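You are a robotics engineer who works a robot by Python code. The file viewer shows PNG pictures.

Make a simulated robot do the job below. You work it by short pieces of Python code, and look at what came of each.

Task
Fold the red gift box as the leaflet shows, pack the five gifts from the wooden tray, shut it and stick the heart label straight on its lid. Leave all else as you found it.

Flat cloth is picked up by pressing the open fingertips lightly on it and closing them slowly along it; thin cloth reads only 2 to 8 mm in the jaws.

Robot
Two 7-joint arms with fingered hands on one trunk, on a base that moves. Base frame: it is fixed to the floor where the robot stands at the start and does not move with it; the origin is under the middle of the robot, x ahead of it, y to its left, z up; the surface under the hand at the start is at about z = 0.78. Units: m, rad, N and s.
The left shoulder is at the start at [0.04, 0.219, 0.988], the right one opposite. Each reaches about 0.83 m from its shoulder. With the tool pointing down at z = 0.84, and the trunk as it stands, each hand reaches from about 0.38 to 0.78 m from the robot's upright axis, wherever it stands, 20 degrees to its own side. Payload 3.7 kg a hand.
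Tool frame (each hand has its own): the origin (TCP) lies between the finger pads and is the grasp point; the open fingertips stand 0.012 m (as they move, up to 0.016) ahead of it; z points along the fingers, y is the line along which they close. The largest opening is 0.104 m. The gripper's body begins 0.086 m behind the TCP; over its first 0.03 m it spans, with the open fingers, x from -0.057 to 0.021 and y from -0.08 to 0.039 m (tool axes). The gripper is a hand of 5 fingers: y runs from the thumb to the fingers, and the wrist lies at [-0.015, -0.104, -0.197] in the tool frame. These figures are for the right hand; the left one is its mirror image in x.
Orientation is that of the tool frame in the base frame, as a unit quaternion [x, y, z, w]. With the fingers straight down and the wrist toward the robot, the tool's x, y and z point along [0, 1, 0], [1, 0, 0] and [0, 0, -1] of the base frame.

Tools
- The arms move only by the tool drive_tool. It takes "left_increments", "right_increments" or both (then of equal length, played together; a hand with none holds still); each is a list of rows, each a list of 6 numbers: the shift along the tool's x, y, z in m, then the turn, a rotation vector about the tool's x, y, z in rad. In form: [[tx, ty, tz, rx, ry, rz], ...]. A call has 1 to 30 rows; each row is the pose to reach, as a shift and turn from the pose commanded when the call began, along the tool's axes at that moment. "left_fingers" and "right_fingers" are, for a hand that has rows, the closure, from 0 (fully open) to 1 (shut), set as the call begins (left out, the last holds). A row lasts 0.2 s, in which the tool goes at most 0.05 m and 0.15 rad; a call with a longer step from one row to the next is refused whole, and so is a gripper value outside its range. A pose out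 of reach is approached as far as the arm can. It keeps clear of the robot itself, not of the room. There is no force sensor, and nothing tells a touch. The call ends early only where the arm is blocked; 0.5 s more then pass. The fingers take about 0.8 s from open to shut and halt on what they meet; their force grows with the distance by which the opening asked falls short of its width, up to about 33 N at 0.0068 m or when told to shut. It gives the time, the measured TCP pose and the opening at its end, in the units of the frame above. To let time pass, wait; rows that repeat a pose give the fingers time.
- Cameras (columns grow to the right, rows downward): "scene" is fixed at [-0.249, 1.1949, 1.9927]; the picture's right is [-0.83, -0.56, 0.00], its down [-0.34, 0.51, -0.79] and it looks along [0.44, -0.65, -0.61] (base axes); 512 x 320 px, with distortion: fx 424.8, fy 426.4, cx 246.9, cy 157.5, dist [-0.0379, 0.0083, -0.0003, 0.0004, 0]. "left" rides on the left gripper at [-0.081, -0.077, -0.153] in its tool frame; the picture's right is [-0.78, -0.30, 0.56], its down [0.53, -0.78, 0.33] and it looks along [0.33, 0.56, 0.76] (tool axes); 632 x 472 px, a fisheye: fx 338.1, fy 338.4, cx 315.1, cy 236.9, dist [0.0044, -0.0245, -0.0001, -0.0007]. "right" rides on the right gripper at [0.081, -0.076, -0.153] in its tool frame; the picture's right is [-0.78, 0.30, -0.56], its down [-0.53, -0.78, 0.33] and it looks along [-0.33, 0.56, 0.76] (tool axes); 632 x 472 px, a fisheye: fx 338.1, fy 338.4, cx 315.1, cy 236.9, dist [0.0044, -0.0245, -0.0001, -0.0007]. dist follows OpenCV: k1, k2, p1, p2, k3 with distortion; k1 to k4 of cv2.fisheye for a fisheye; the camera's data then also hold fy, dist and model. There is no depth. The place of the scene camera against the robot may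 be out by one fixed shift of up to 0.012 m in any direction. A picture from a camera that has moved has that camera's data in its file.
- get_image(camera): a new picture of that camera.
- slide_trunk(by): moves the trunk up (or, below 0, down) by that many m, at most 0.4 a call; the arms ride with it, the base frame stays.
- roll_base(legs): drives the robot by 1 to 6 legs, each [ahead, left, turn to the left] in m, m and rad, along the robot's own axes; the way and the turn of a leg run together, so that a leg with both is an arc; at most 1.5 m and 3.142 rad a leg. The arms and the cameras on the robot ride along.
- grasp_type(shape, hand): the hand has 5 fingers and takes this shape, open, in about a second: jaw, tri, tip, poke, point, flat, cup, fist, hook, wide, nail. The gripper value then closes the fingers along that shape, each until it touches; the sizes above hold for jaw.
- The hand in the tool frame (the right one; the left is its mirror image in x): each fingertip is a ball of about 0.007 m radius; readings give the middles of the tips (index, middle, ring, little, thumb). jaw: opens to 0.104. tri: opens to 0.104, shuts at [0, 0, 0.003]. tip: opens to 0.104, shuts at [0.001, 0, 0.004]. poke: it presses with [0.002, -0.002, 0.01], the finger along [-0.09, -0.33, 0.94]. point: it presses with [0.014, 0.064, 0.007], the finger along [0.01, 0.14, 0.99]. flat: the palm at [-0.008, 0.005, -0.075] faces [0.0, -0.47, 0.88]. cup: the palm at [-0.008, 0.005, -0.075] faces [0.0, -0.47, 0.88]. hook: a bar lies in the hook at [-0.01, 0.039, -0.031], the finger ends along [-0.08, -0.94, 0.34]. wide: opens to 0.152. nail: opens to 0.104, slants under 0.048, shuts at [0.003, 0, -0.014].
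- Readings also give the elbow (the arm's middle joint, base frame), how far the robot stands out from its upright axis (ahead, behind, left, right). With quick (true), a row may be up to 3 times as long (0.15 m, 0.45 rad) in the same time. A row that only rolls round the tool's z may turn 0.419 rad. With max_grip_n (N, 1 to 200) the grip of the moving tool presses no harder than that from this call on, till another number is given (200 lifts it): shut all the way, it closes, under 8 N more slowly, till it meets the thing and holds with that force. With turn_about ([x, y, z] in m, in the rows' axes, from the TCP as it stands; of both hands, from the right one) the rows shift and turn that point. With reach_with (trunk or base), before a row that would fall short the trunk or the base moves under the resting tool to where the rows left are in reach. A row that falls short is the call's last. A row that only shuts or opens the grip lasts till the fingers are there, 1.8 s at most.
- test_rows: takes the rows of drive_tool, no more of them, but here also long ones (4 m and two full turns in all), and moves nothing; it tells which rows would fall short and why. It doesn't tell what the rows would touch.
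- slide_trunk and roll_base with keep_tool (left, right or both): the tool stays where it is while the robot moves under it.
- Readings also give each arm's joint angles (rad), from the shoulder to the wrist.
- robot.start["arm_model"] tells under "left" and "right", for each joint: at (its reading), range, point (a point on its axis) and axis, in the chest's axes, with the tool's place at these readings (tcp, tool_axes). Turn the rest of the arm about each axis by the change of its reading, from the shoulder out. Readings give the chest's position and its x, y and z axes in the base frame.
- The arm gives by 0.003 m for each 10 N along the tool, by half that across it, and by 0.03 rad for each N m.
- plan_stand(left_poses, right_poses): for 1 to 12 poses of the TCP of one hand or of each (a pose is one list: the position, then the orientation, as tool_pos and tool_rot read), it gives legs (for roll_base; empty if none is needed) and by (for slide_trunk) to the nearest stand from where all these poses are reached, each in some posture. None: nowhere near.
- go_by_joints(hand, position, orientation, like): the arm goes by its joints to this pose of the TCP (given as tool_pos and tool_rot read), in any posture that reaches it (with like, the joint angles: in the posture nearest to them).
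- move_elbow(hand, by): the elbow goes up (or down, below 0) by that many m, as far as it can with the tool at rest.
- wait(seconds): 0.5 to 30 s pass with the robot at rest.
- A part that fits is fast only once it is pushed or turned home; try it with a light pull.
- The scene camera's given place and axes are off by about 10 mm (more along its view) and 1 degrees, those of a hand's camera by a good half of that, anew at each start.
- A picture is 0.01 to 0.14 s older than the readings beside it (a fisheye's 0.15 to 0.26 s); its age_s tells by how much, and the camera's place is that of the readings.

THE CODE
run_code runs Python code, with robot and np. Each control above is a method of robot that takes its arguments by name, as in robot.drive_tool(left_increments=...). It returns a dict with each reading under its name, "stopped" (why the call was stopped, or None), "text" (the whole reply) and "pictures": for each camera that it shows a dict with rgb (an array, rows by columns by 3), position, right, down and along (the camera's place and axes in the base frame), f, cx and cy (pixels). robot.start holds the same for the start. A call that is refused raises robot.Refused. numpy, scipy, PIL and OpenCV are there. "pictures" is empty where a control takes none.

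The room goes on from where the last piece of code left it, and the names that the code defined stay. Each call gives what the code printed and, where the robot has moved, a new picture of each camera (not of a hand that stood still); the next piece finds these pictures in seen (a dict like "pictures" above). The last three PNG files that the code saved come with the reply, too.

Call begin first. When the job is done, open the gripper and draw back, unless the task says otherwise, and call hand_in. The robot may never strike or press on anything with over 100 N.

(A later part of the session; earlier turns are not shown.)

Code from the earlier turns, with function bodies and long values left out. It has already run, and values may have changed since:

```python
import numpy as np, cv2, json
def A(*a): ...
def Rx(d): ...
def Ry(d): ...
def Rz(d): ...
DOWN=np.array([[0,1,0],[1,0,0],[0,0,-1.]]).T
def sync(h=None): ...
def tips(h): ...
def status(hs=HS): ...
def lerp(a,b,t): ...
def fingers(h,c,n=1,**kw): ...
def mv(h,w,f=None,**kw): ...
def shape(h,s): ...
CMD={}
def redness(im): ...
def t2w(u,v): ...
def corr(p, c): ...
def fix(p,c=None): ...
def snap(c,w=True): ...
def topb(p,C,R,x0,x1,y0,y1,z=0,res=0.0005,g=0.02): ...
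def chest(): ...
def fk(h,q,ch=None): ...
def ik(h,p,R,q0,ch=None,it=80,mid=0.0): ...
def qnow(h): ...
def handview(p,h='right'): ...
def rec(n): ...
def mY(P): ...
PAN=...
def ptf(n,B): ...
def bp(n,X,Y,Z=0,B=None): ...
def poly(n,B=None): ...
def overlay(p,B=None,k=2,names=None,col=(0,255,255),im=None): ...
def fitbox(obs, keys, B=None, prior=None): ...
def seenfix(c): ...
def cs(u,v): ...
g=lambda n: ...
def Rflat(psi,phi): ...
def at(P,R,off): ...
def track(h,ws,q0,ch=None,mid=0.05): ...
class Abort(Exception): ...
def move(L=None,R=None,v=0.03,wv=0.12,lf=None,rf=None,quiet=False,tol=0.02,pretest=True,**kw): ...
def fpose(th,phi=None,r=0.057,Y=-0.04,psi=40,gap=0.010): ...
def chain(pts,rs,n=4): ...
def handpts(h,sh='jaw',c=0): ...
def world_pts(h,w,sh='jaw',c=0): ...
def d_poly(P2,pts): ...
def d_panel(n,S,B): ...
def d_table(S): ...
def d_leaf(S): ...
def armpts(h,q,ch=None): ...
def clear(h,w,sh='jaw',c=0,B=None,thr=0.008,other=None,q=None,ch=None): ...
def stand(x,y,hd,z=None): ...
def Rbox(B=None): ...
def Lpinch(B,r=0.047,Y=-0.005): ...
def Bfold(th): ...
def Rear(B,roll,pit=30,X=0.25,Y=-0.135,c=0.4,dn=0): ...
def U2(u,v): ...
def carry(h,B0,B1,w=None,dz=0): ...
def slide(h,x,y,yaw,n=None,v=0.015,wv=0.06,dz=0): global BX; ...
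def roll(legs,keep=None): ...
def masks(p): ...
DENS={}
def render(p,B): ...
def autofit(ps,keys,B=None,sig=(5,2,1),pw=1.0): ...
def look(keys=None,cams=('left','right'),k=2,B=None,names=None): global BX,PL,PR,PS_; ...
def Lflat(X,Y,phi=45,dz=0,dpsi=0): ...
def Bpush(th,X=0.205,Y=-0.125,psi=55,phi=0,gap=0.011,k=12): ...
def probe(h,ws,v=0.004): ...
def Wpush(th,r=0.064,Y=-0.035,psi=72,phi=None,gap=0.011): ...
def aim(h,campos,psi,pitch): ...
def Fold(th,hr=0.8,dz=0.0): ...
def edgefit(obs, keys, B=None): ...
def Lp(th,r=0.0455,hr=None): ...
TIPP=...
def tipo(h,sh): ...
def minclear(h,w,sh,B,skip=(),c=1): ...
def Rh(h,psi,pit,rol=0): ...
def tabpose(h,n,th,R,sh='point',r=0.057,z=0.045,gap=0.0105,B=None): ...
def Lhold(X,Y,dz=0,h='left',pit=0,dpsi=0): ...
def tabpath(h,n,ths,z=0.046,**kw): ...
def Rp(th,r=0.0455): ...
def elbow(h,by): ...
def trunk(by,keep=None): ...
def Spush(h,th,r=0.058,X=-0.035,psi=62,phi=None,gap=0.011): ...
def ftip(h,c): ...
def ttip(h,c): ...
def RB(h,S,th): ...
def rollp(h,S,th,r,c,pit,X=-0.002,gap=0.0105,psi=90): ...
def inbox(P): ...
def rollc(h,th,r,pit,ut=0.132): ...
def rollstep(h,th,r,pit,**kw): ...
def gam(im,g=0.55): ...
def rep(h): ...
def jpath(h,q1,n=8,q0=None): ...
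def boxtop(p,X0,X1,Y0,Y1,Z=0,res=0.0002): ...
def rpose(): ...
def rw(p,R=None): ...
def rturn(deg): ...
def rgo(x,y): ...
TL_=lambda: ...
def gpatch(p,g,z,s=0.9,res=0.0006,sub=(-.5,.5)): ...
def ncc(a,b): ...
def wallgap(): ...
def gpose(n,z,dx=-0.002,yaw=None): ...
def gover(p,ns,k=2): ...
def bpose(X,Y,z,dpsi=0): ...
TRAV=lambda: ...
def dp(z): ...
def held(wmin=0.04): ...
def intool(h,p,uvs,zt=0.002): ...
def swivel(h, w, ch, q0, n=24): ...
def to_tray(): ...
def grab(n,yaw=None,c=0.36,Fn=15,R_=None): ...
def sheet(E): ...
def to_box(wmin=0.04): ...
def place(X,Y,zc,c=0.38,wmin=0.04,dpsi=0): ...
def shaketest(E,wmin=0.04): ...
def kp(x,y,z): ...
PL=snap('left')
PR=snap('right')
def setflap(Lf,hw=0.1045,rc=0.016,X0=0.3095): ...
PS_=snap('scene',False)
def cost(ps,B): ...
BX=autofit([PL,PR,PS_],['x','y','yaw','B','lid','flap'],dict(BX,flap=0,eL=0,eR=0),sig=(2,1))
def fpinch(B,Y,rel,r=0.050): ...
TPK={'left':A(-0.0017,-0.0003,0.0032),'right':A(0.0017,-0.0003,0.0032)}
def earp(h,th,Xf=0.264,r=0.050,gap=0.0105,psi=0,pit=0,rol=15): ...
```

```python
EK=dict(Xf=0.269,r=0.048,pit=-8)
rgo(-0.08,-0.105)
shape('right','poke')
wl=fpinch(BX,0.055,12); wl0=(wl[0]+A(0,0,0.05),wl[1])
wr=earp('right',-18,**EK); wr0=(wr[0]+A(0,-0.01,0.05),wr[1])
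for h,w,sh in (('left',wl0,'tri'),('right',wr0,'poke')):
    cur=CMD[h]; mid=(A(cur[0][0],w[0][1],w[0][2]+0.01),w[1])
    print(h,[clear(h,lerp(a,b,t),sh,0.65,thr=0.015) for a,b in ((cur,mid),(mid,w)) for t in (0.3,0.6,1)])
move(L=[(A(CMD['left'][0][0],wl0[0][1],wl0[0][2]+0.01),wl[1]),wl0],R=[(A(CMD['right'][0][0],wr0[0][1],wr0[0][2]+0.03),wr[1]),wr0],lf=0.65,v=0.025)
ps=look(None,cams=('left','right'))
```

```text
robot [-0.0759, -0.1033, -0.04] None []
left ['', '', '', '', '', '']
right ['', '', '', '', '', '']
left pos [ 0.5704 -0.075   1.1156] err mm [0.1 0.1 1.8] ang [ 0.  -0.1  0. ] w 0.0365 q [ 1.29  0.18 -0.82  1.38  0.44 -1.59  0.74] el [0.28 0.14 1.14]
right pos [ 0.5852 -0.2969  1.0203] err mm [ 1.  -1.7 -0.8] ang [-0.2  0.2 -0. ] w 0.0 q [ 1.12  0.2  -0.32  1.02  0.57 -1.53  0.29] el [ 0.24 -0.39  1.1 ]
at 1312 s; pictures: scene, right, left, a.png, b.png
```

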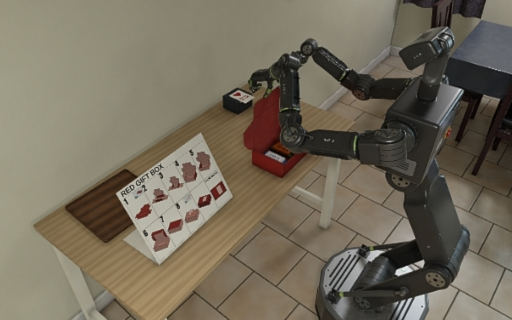

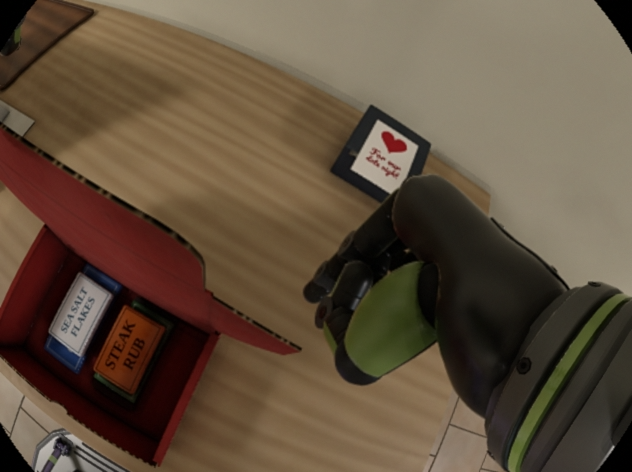

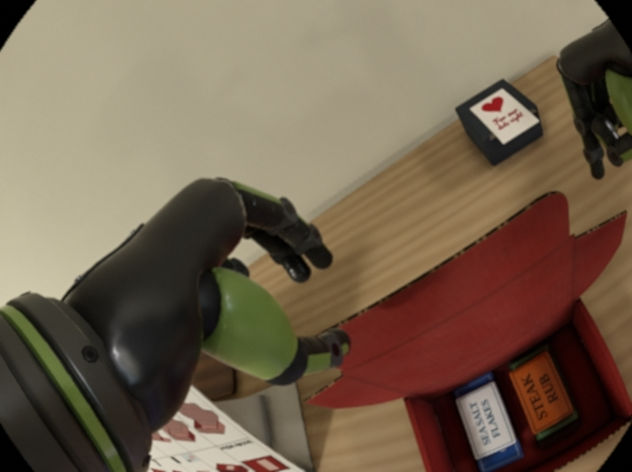

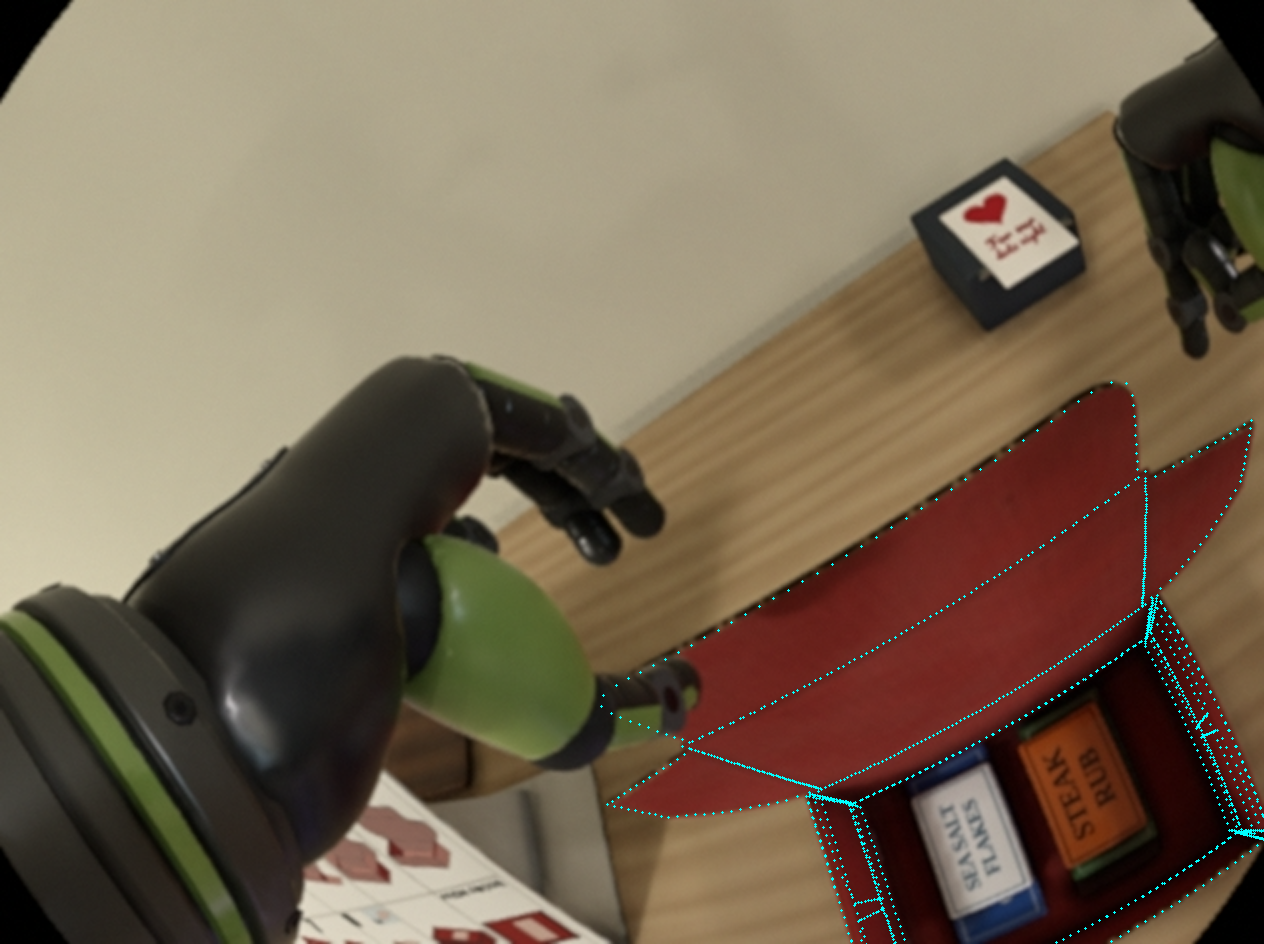

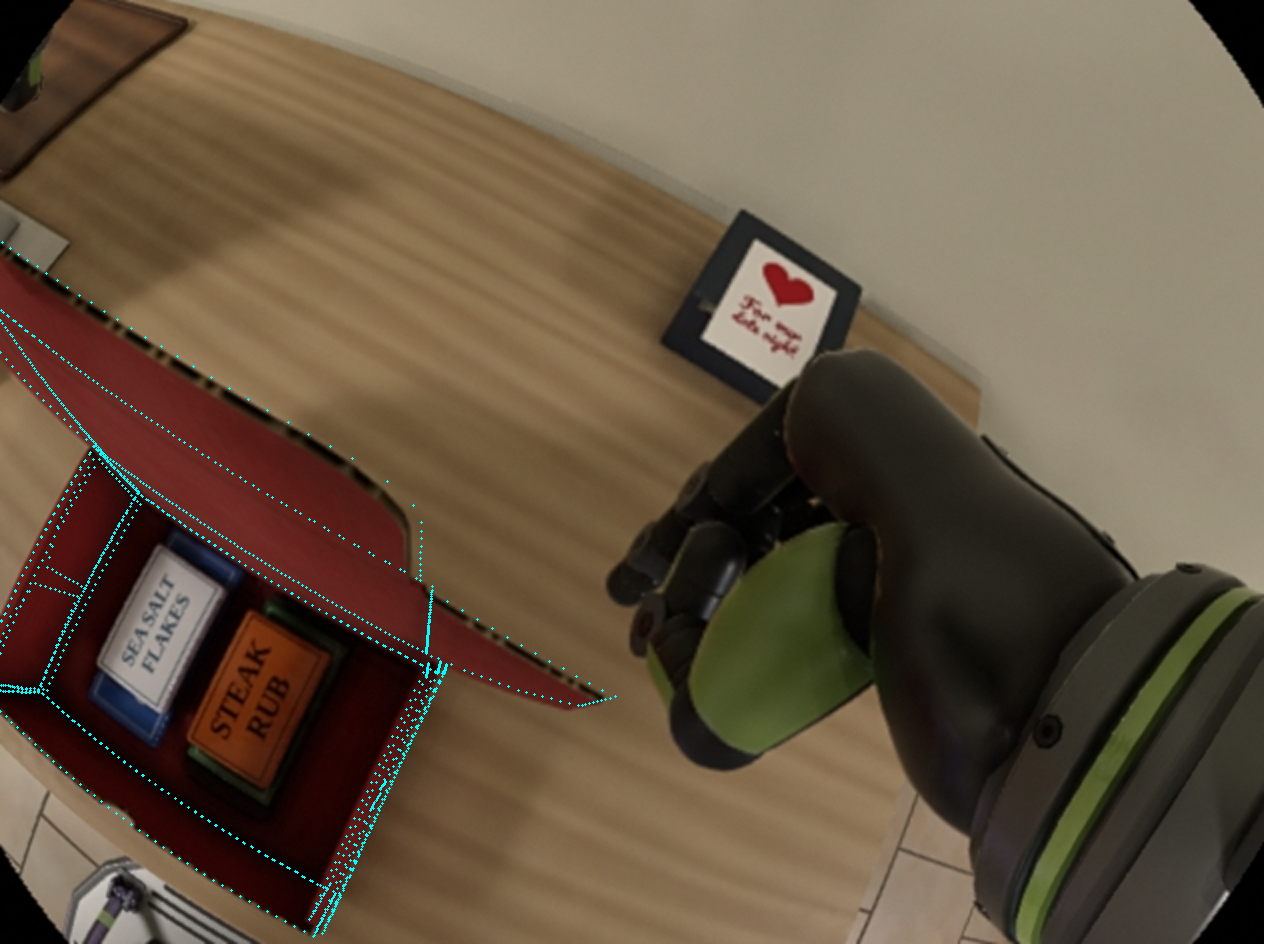

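```python
import inspect
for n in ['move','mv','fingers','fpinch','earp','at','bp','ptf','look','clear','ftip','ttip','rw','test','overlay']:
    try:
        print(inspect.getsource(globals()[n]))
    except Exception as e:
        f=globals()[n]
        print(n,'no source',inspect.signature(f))
print(BX)
print(PAN)
status()
```

```text
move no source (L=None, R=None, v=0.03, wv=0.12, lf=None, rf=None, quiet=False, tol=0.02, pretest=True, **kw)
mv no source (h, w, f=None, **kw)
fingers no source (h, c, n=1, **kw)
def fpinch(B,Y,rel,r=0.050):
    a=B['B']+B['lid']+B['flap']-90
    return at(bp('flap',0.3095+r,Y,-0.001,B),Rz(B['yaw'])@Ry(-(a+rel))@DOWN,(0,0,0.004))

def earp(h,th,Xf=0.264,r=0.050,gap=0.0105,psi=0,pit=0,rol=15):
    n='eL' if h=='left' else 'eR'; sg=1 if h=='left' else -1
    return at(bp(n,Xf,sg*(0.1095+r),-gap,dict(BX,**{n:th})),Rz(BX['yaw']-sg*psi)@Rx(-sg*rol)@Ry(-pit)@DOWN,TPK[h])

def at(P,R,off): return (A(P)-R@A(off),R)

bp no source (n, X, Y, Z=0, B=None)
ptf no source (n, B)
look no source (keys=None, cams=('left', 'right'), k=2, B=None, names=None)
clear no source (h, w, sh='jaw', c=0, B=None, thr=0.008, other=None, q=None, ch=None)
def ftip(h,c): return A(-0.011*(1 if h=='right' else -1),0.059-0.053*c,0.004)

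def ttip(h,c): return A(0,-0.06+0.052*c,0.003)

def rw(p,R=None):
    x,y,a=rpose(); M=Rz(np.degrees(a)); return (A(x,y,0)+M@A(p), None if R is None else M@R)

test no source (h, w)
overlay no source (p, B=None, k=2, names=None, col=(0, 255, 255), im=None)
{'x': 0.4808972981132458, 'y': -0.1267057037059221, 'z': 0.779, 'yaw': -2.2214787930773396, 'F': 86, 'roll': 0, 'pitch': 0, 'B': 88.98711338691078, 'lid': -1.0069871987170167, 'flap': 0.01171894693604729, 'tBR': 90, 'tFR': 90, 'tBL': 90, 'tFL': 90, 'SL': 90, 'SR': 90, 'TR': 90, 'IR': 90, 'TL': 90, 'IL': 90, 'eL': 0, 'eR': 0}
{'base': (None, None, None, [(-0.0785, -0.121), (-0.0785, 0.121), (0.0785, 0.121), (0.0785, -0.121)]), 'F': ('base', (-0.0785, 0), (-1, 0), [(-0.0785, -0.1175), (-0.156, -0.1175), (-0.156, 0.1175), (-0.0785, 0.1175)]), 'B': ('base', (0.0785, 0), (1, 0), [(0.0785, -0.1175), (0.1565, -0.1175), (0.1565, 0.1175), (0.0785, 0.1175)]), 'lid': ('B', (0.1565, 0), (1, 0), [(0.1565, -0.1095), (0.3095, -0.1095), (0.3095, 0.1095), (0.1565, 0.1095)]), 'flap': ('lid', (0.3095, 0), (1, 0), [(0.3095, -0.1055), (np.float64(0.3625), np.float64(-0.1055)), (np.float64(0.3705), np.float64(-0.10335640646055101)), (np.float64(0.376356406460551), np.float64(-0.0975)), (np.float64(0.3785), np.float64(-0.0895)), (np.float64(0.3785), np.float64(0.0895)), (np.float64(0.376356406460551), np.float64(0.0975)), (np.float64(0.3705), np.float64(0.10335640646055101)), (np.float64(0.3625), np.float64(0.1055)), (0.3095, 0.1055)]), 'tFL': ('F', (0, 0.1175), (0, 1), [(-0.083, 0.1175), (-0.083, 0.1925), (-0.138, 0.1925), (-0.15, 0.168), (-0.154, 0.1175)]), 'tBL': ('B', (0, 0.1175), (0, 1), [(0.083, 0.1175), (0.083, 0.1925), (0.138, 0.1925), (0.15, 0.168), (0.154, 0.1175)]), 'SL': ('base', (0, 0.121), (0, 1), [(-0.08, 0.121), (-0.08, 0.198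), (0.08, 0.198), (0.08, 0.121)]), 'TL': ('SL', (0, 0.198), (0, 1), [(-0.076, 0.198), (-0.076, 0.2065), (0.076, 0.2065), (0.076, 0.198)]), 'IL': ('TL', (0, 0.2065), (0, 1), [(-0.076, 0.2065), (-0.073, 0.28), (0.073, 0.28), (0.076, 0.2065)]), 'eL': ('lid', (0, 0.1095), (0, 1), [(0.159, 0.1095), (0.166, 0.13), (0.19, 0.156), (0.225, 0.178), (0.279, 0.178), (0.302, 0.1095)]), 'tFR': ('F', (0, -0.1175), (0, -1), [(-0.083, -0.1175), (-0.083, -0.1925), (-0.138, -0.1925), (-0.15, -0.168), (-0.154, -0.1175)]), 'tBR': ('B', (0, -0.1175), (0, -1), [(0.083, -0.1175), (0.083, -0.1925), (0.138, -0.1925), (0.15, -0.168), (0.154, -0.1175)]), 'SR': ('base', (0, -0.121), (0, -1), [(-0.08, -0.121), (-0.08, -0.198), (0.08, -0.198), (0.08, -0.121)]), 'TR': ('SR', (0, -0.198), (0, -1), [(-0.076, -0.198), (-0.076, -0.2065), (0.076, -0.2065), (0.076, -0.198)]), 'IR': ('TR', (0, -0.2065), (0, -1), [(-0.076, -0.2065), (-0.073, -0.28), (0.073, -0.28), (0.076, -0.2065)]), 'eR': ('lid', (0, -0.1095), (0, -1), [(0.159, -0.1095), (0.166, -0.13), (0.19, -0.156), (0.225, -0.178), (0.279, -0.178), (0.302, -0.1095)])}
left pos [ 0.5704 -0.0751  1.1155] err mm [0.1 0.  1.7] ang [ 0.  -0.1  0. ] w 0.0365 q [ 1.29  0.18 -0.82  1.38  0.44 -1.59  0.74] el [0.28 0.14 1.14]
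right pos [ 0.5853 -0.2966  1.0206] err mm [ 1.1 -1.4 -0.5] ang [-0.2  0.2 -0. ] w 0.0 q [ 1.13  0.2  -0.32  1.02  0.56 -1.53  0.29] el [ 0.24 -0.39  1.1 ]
at 1312 s; pictures: none, as the robot has not moved
```

```python
look(cams=('left','right','scene'))
print(wl,wr,wl0,wr0,EK)
```

```text
(array([ 0.5703, -0.0751,  1.0638]), array([[ 0.0388,  0.9841,  0.1734],
       [ 0.9992, -0.0382, -0.0067],
       [ 0.    ,  0.1735, -0.9848]])) (array([ 0.5842, -0.2852,  0.9711]), array([[ 0.0374,  0.9909, -0.1291],
       [ 0.9652, -0.0024,  0.2615],
       [ 0.2588, -0.1344, -0.9565]])) (array([ 0.5703, -0.0751,  1.1138]), array([[ 0.0388,  0.9841,  0.1734],
       [ 0.9992, -0.0382, -0.0067],
       [ 0.    ,  0.1735, -0.9848]])) (array([ 0.5842, -0.2952,  1.0211]), array([[ 0.0374,  0.9909, -0.1291],
       [ 0.9652, -0.0024,  0.2615],
       [ 0.2588, -0.1344, -0.9565]])) {'Xf': 0.269, 'r': 0.048, 'pit': -8}
at 1313 s; pictures: scene, a.png, b.png, c.png
```

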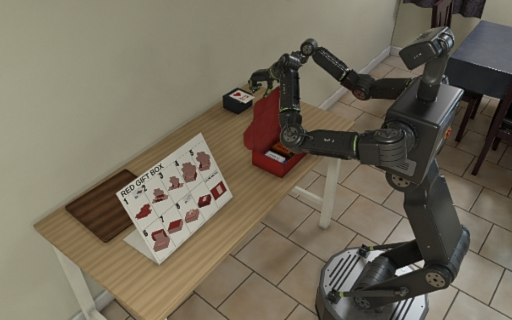

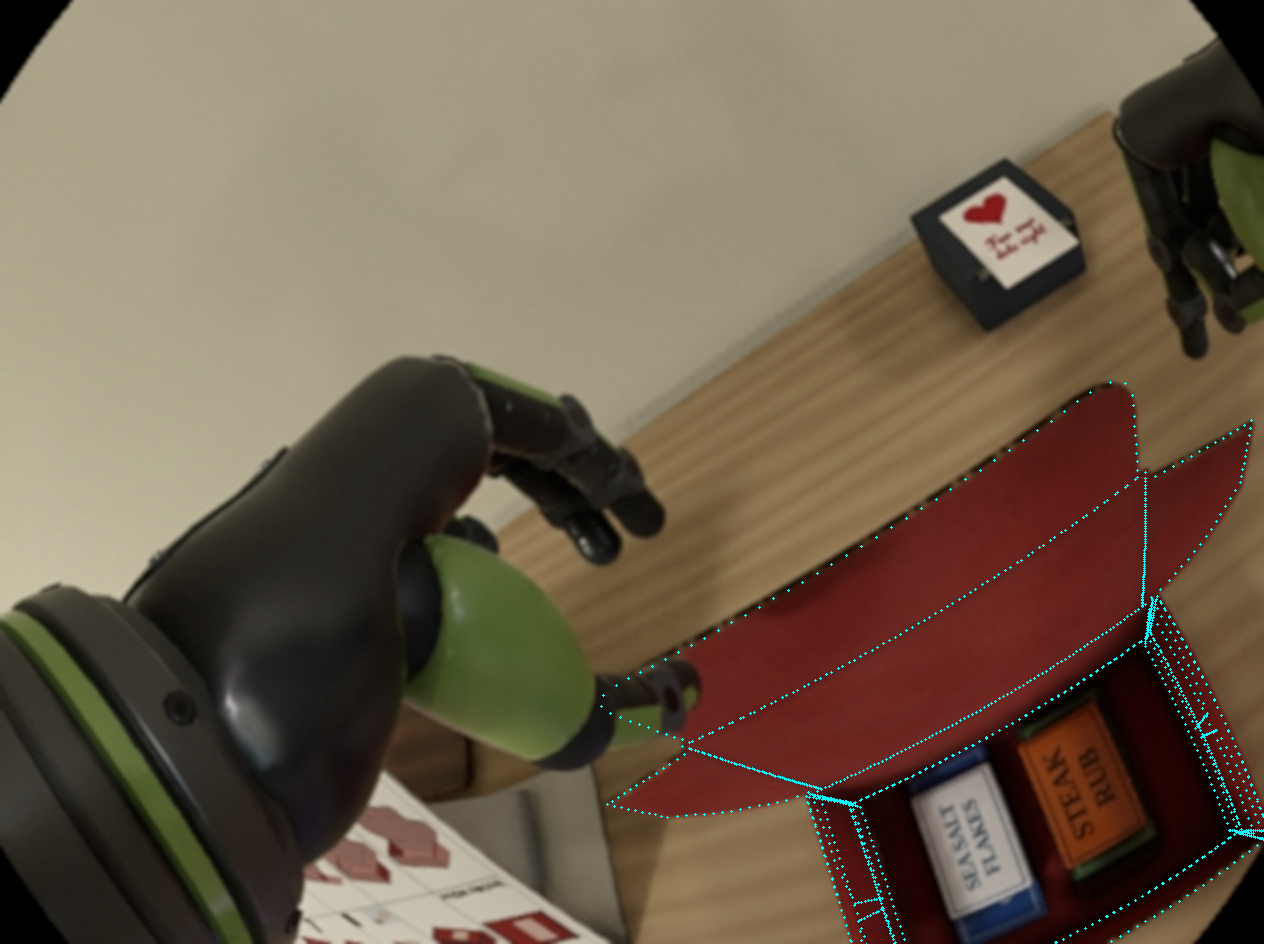

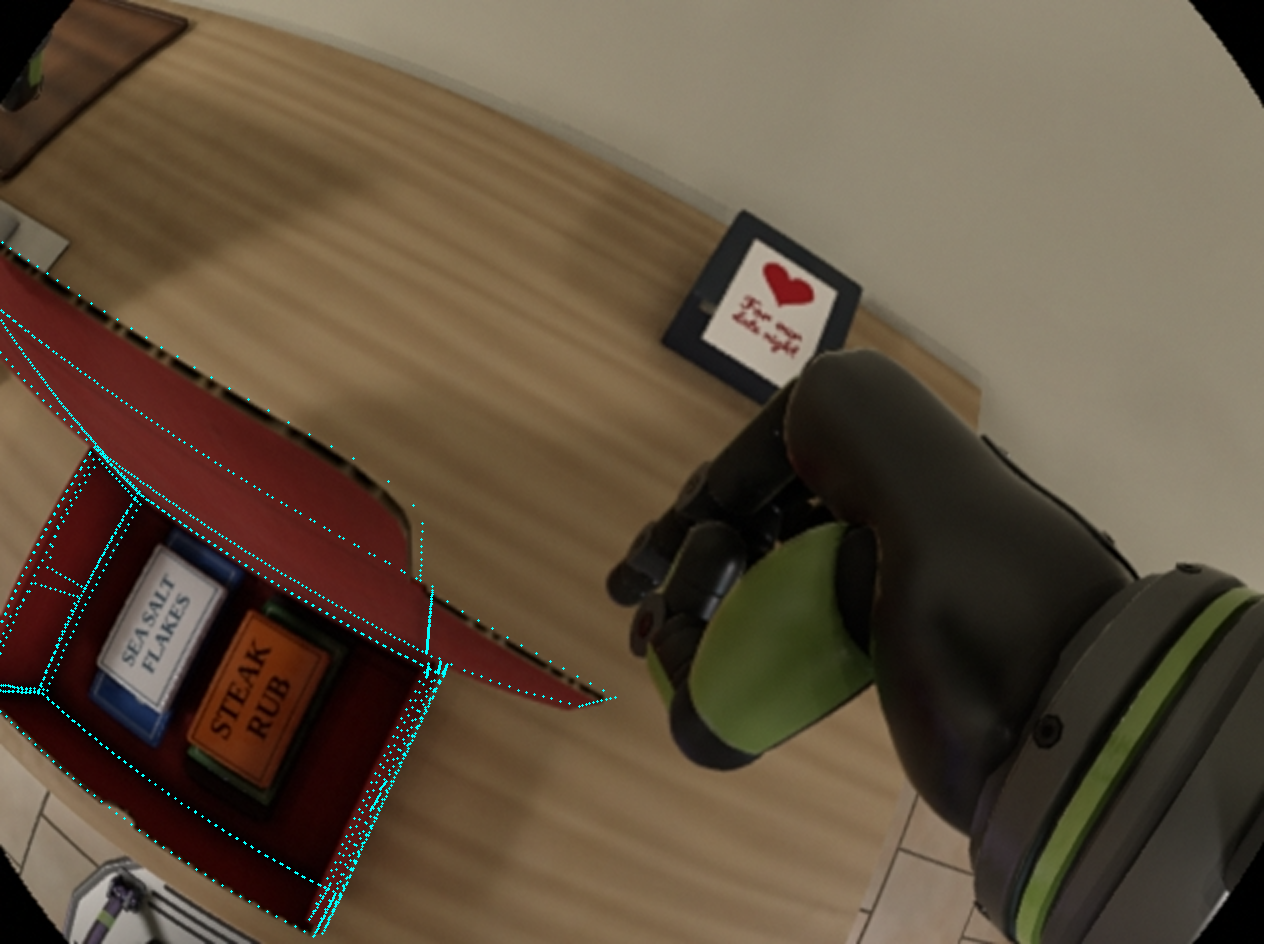

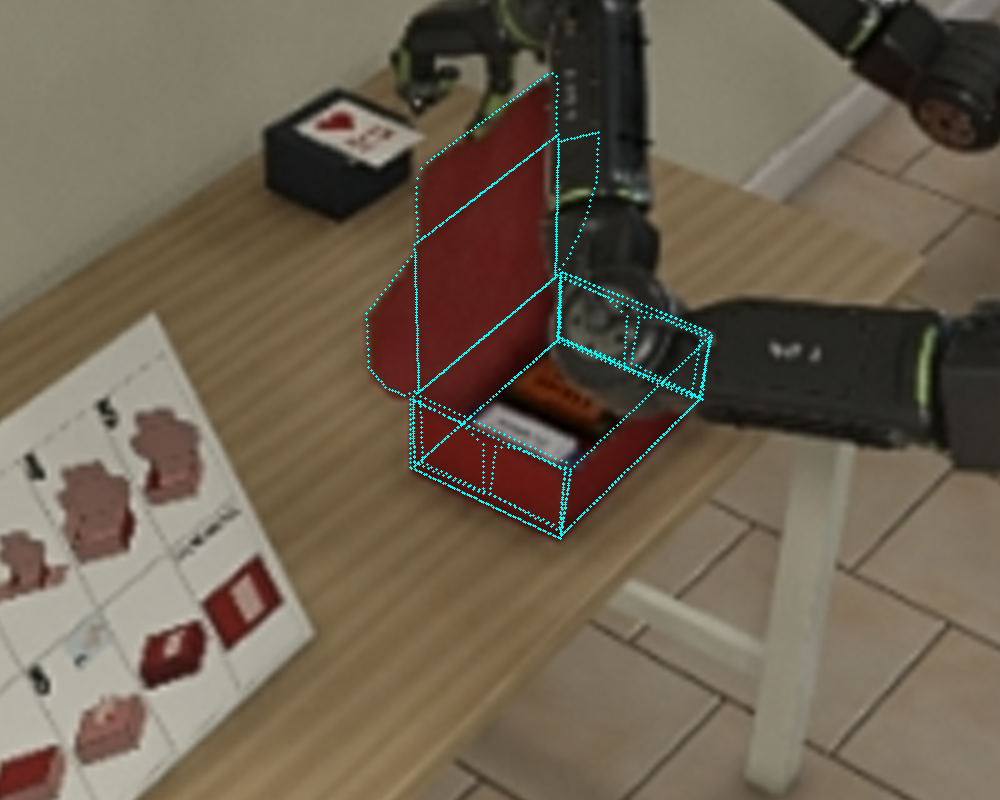

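```python
wl_=(wl[0]+A(-0.0015,0,0),wl[1])
move(L=[wl_],R=[(wr[0]+A(0,-0.003,0),wr[1])],v=0.015)
fingers('left',1.0,n=3,max_grip_n=15)
robot.wait(seconds=0.5); sync() if False else None
status()
print(tips('left'))
look()
```

```text
left pos [ 0.568  -0.076   1.0649] err mm [-0.8 -0.9  1.1] ang [ 0.  -0.1  0. ] w 0.0365 q [ 1.19  0.2  -0.87  1.42  0.4  -1.52  0.79] el [0.26 0.15 1.11]
right pos [ 0.5861 -0.2894  0.9706] err mm [ 1.9 -1.2 -0.5] ang [-0.2  0.2 -0. ] w 0.0 q [ 1.04  0.19 -0.33  1.02  0.55 -1.44  0.28] el [ 0.23 -0.39  1.07]
left pos [ 0.5677 -0.0759  1.0648] err mm [-1.1 -0.8  1. ] ang [ 0.  -0.1  0. ] w 0.0 q [ 1.19  0.21 -0.87  1.42  0.4  -1.52  0.79] el [0.26 0.15 1.11]
left pos [ 0.5677 -0.0759  1.0648] err mm [-1.1 -0.8  1. ] ang [ 0.  -0.1  0. ] w 0.0 q [ 1.19  0.21 -0.87  1.42  0.4  -1.52  0.79] el [0.26 0.15 1.11]
right pos [ 0.5863 -0.2897  0.9705] err mm [ 2.1 -1.5 -0.6] ang [-0.2  0.2 -0. ] w 0.0 q [ 1.04  0.19 -0.33  1.02  0.55 -1.44  0.28] el [ 0.23 -0.39  1.07]
[[ 0.5698 -0.0854  1.0613]
 [ 0.5722 -0.0677  1.0627]
 [ 0.5515 -0.0508  1.1285]
 [ 0.5515 -0.038   1.1323]
 [ 0.5585 -0.076   1.0611]]
at 1318 s; pictures: scene, right, left, a.png, b.png
```

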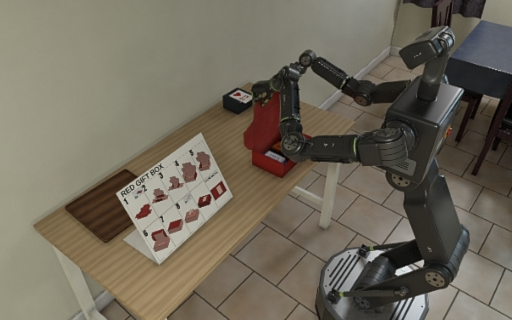

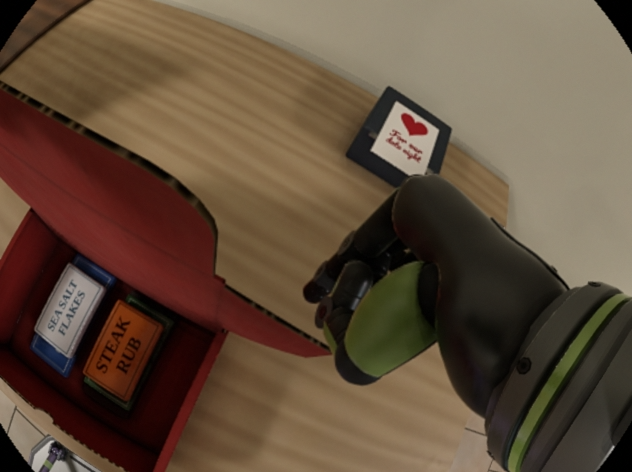

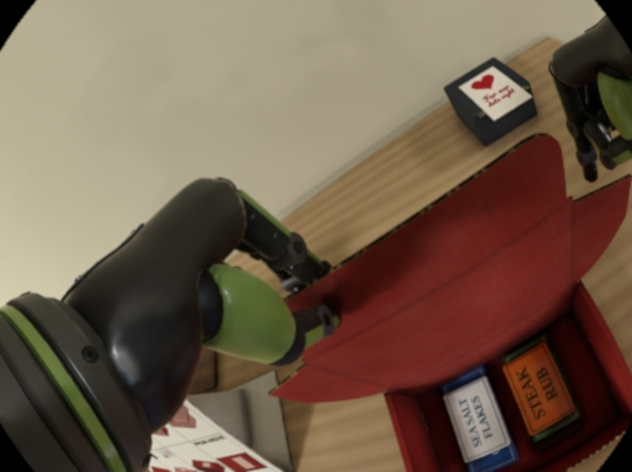

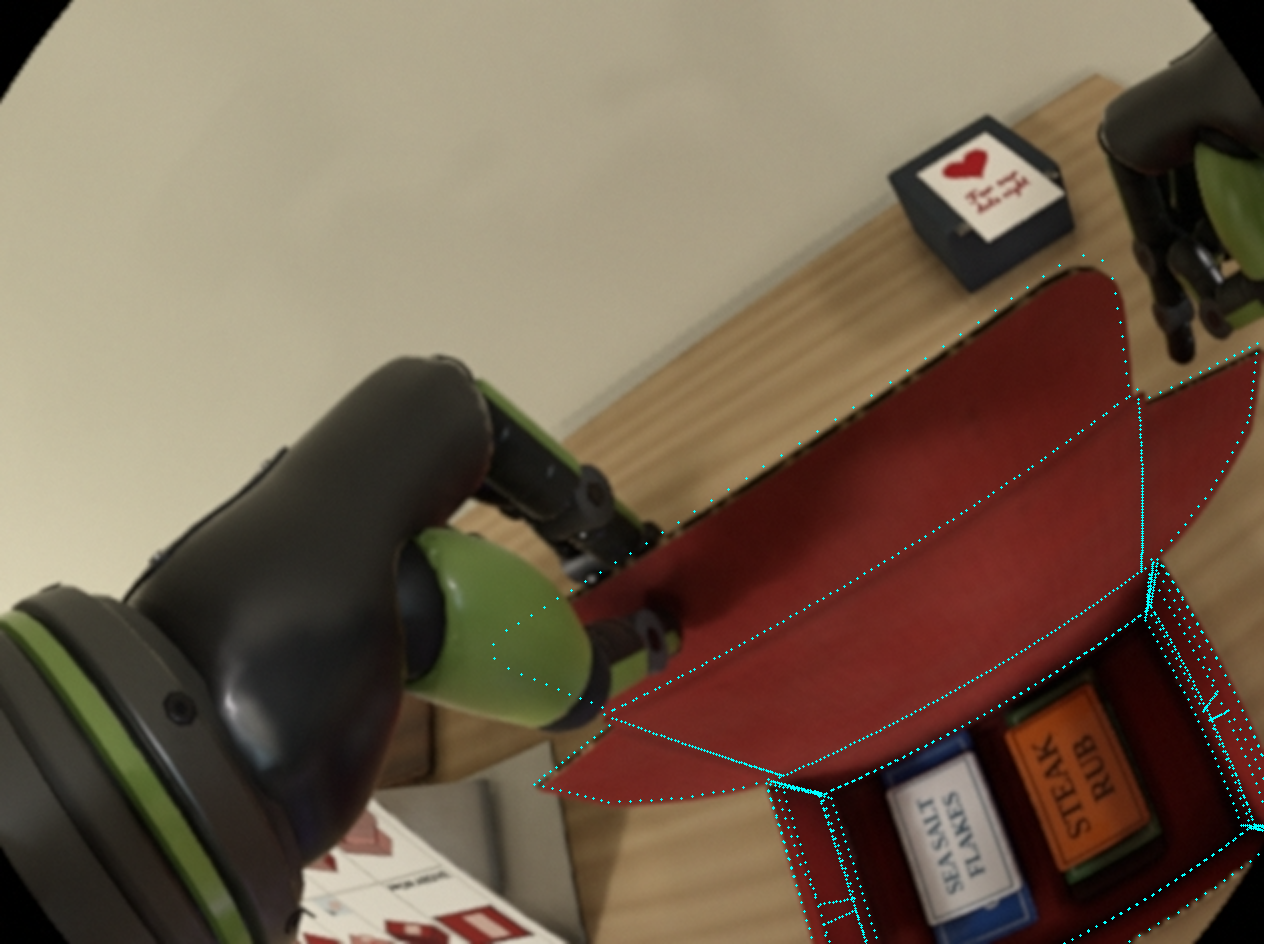

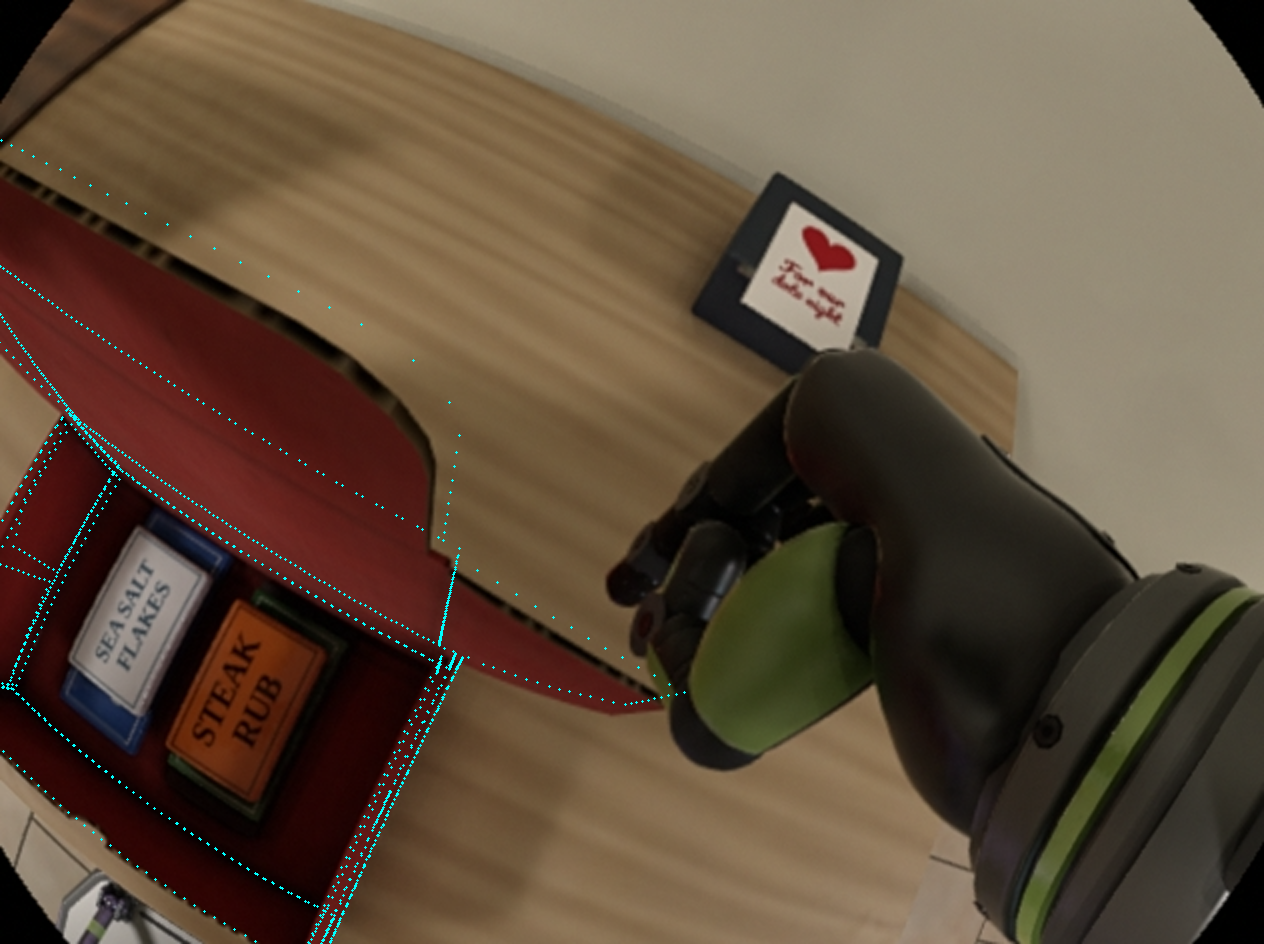

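```python
BX['lid']=0.2
for th in (-10,0,20,40,60,80,100,110):
    w=earp('right',th,**EK); print(th,np.round(w[0],4),clear('right',w,'poke',0,B=dict(BX,eR=th),thr=0.006))
move(R=[earp('right',th,**EK) for th in range(-15,51,5)],v=0.006)
BX['eR']=50
look()
```

```text
-10 [ 0.5756 -0.2879  0.9718] i-eR:3 t-eR:3
0 [ 0.5673 -0.2901  0.9719] i-eR:3 t-eR:4
20 [ 0.5503 -0.2902  0.9721] i-eR:3 t-eR:5
40 [ 0.5342 -0.2844  0.9724] i-eR:2 t-eR:6
60 [ 0.5211 -0.2734  0.9726] i-eR:1
80 [ 0.5126 -0.2587  0.9727] i-eR:1
100 [ 0.5096 -0.2419  0.9728] i-eR:-1
110 [ 0.5103 -0.2333  0.9727] i-flap:4 i-eR:-5 m-eR:4 palm-flap:5
right pos [ 0.528 -0.281  0.973] err mm [ 0.8 -1.5  0.5] ang [-0.2  0.2 -0. ] w 0.0 q [ 0.87  0.24 -0.32  1.38  0.55 -1.59  0.39] el [ 0.2  -0.4   1.03]
at 1322 s; pictures: scene, right, a.png, b.png
```

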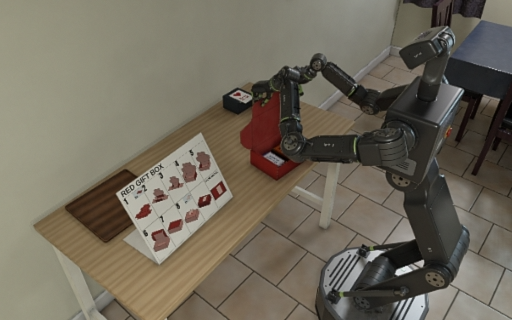

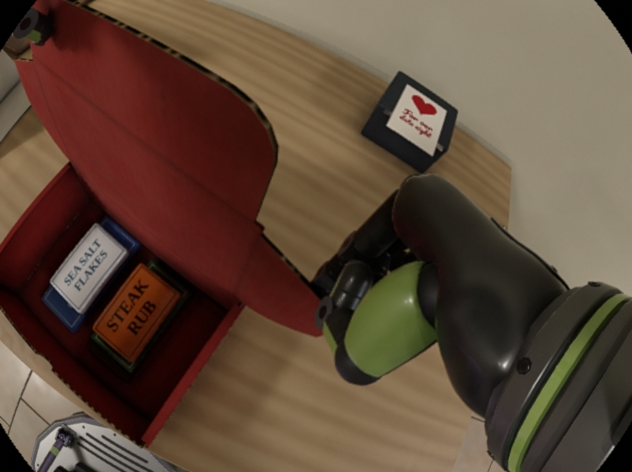

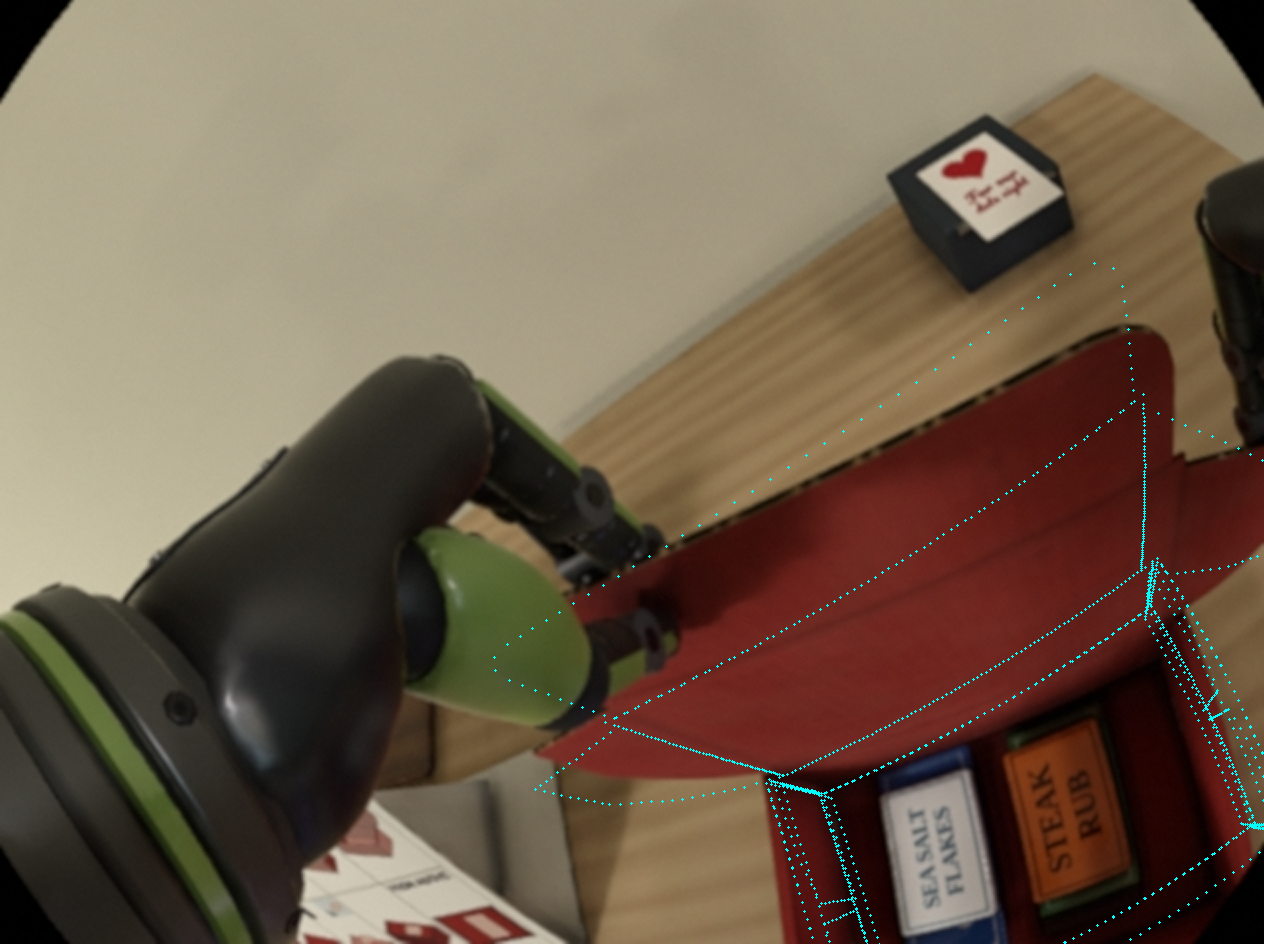

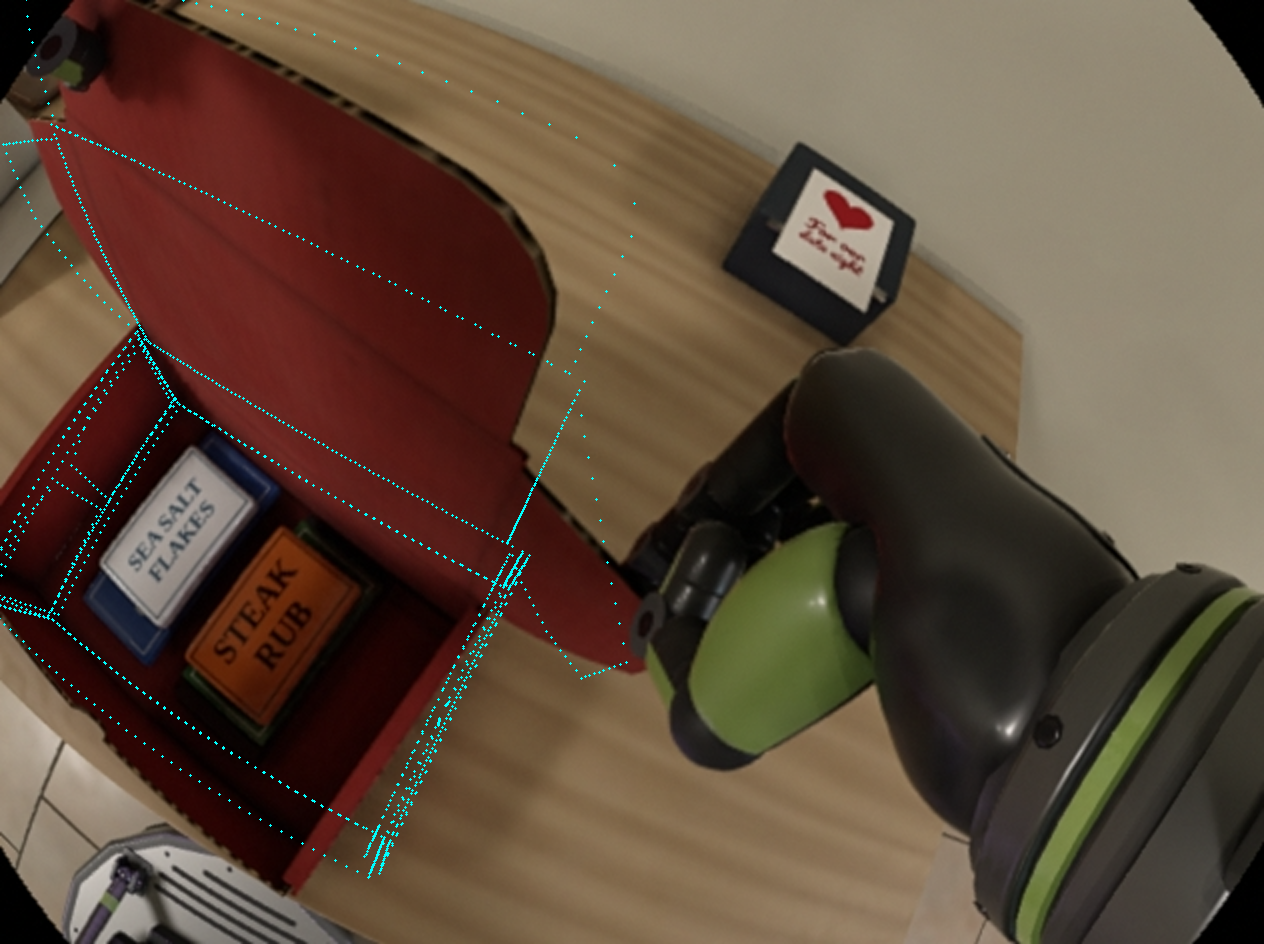

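```python
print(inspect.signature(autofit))
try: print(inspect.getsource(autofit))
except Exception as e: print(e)
B0=dict(BX)
# initial guess: rotate about pinch
def rot_about(B,P,deg):
    c=A(B['x'],B['y'],0); P=A(P[0],P[1],0); c2=P+Rz(deg)@(c-P)
    return dict(B,x=c2[0],y=c2[1],yaw=B['yaw']+deg)
Bt=rot_about(dict(BX,eR=12),(0.565,-0.076),-7.5)
look(B=Bt)
```

```text
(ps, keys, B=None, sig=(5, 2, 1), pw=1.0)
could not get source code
at 1323 s; pictures: scene, a.png, b.png
```

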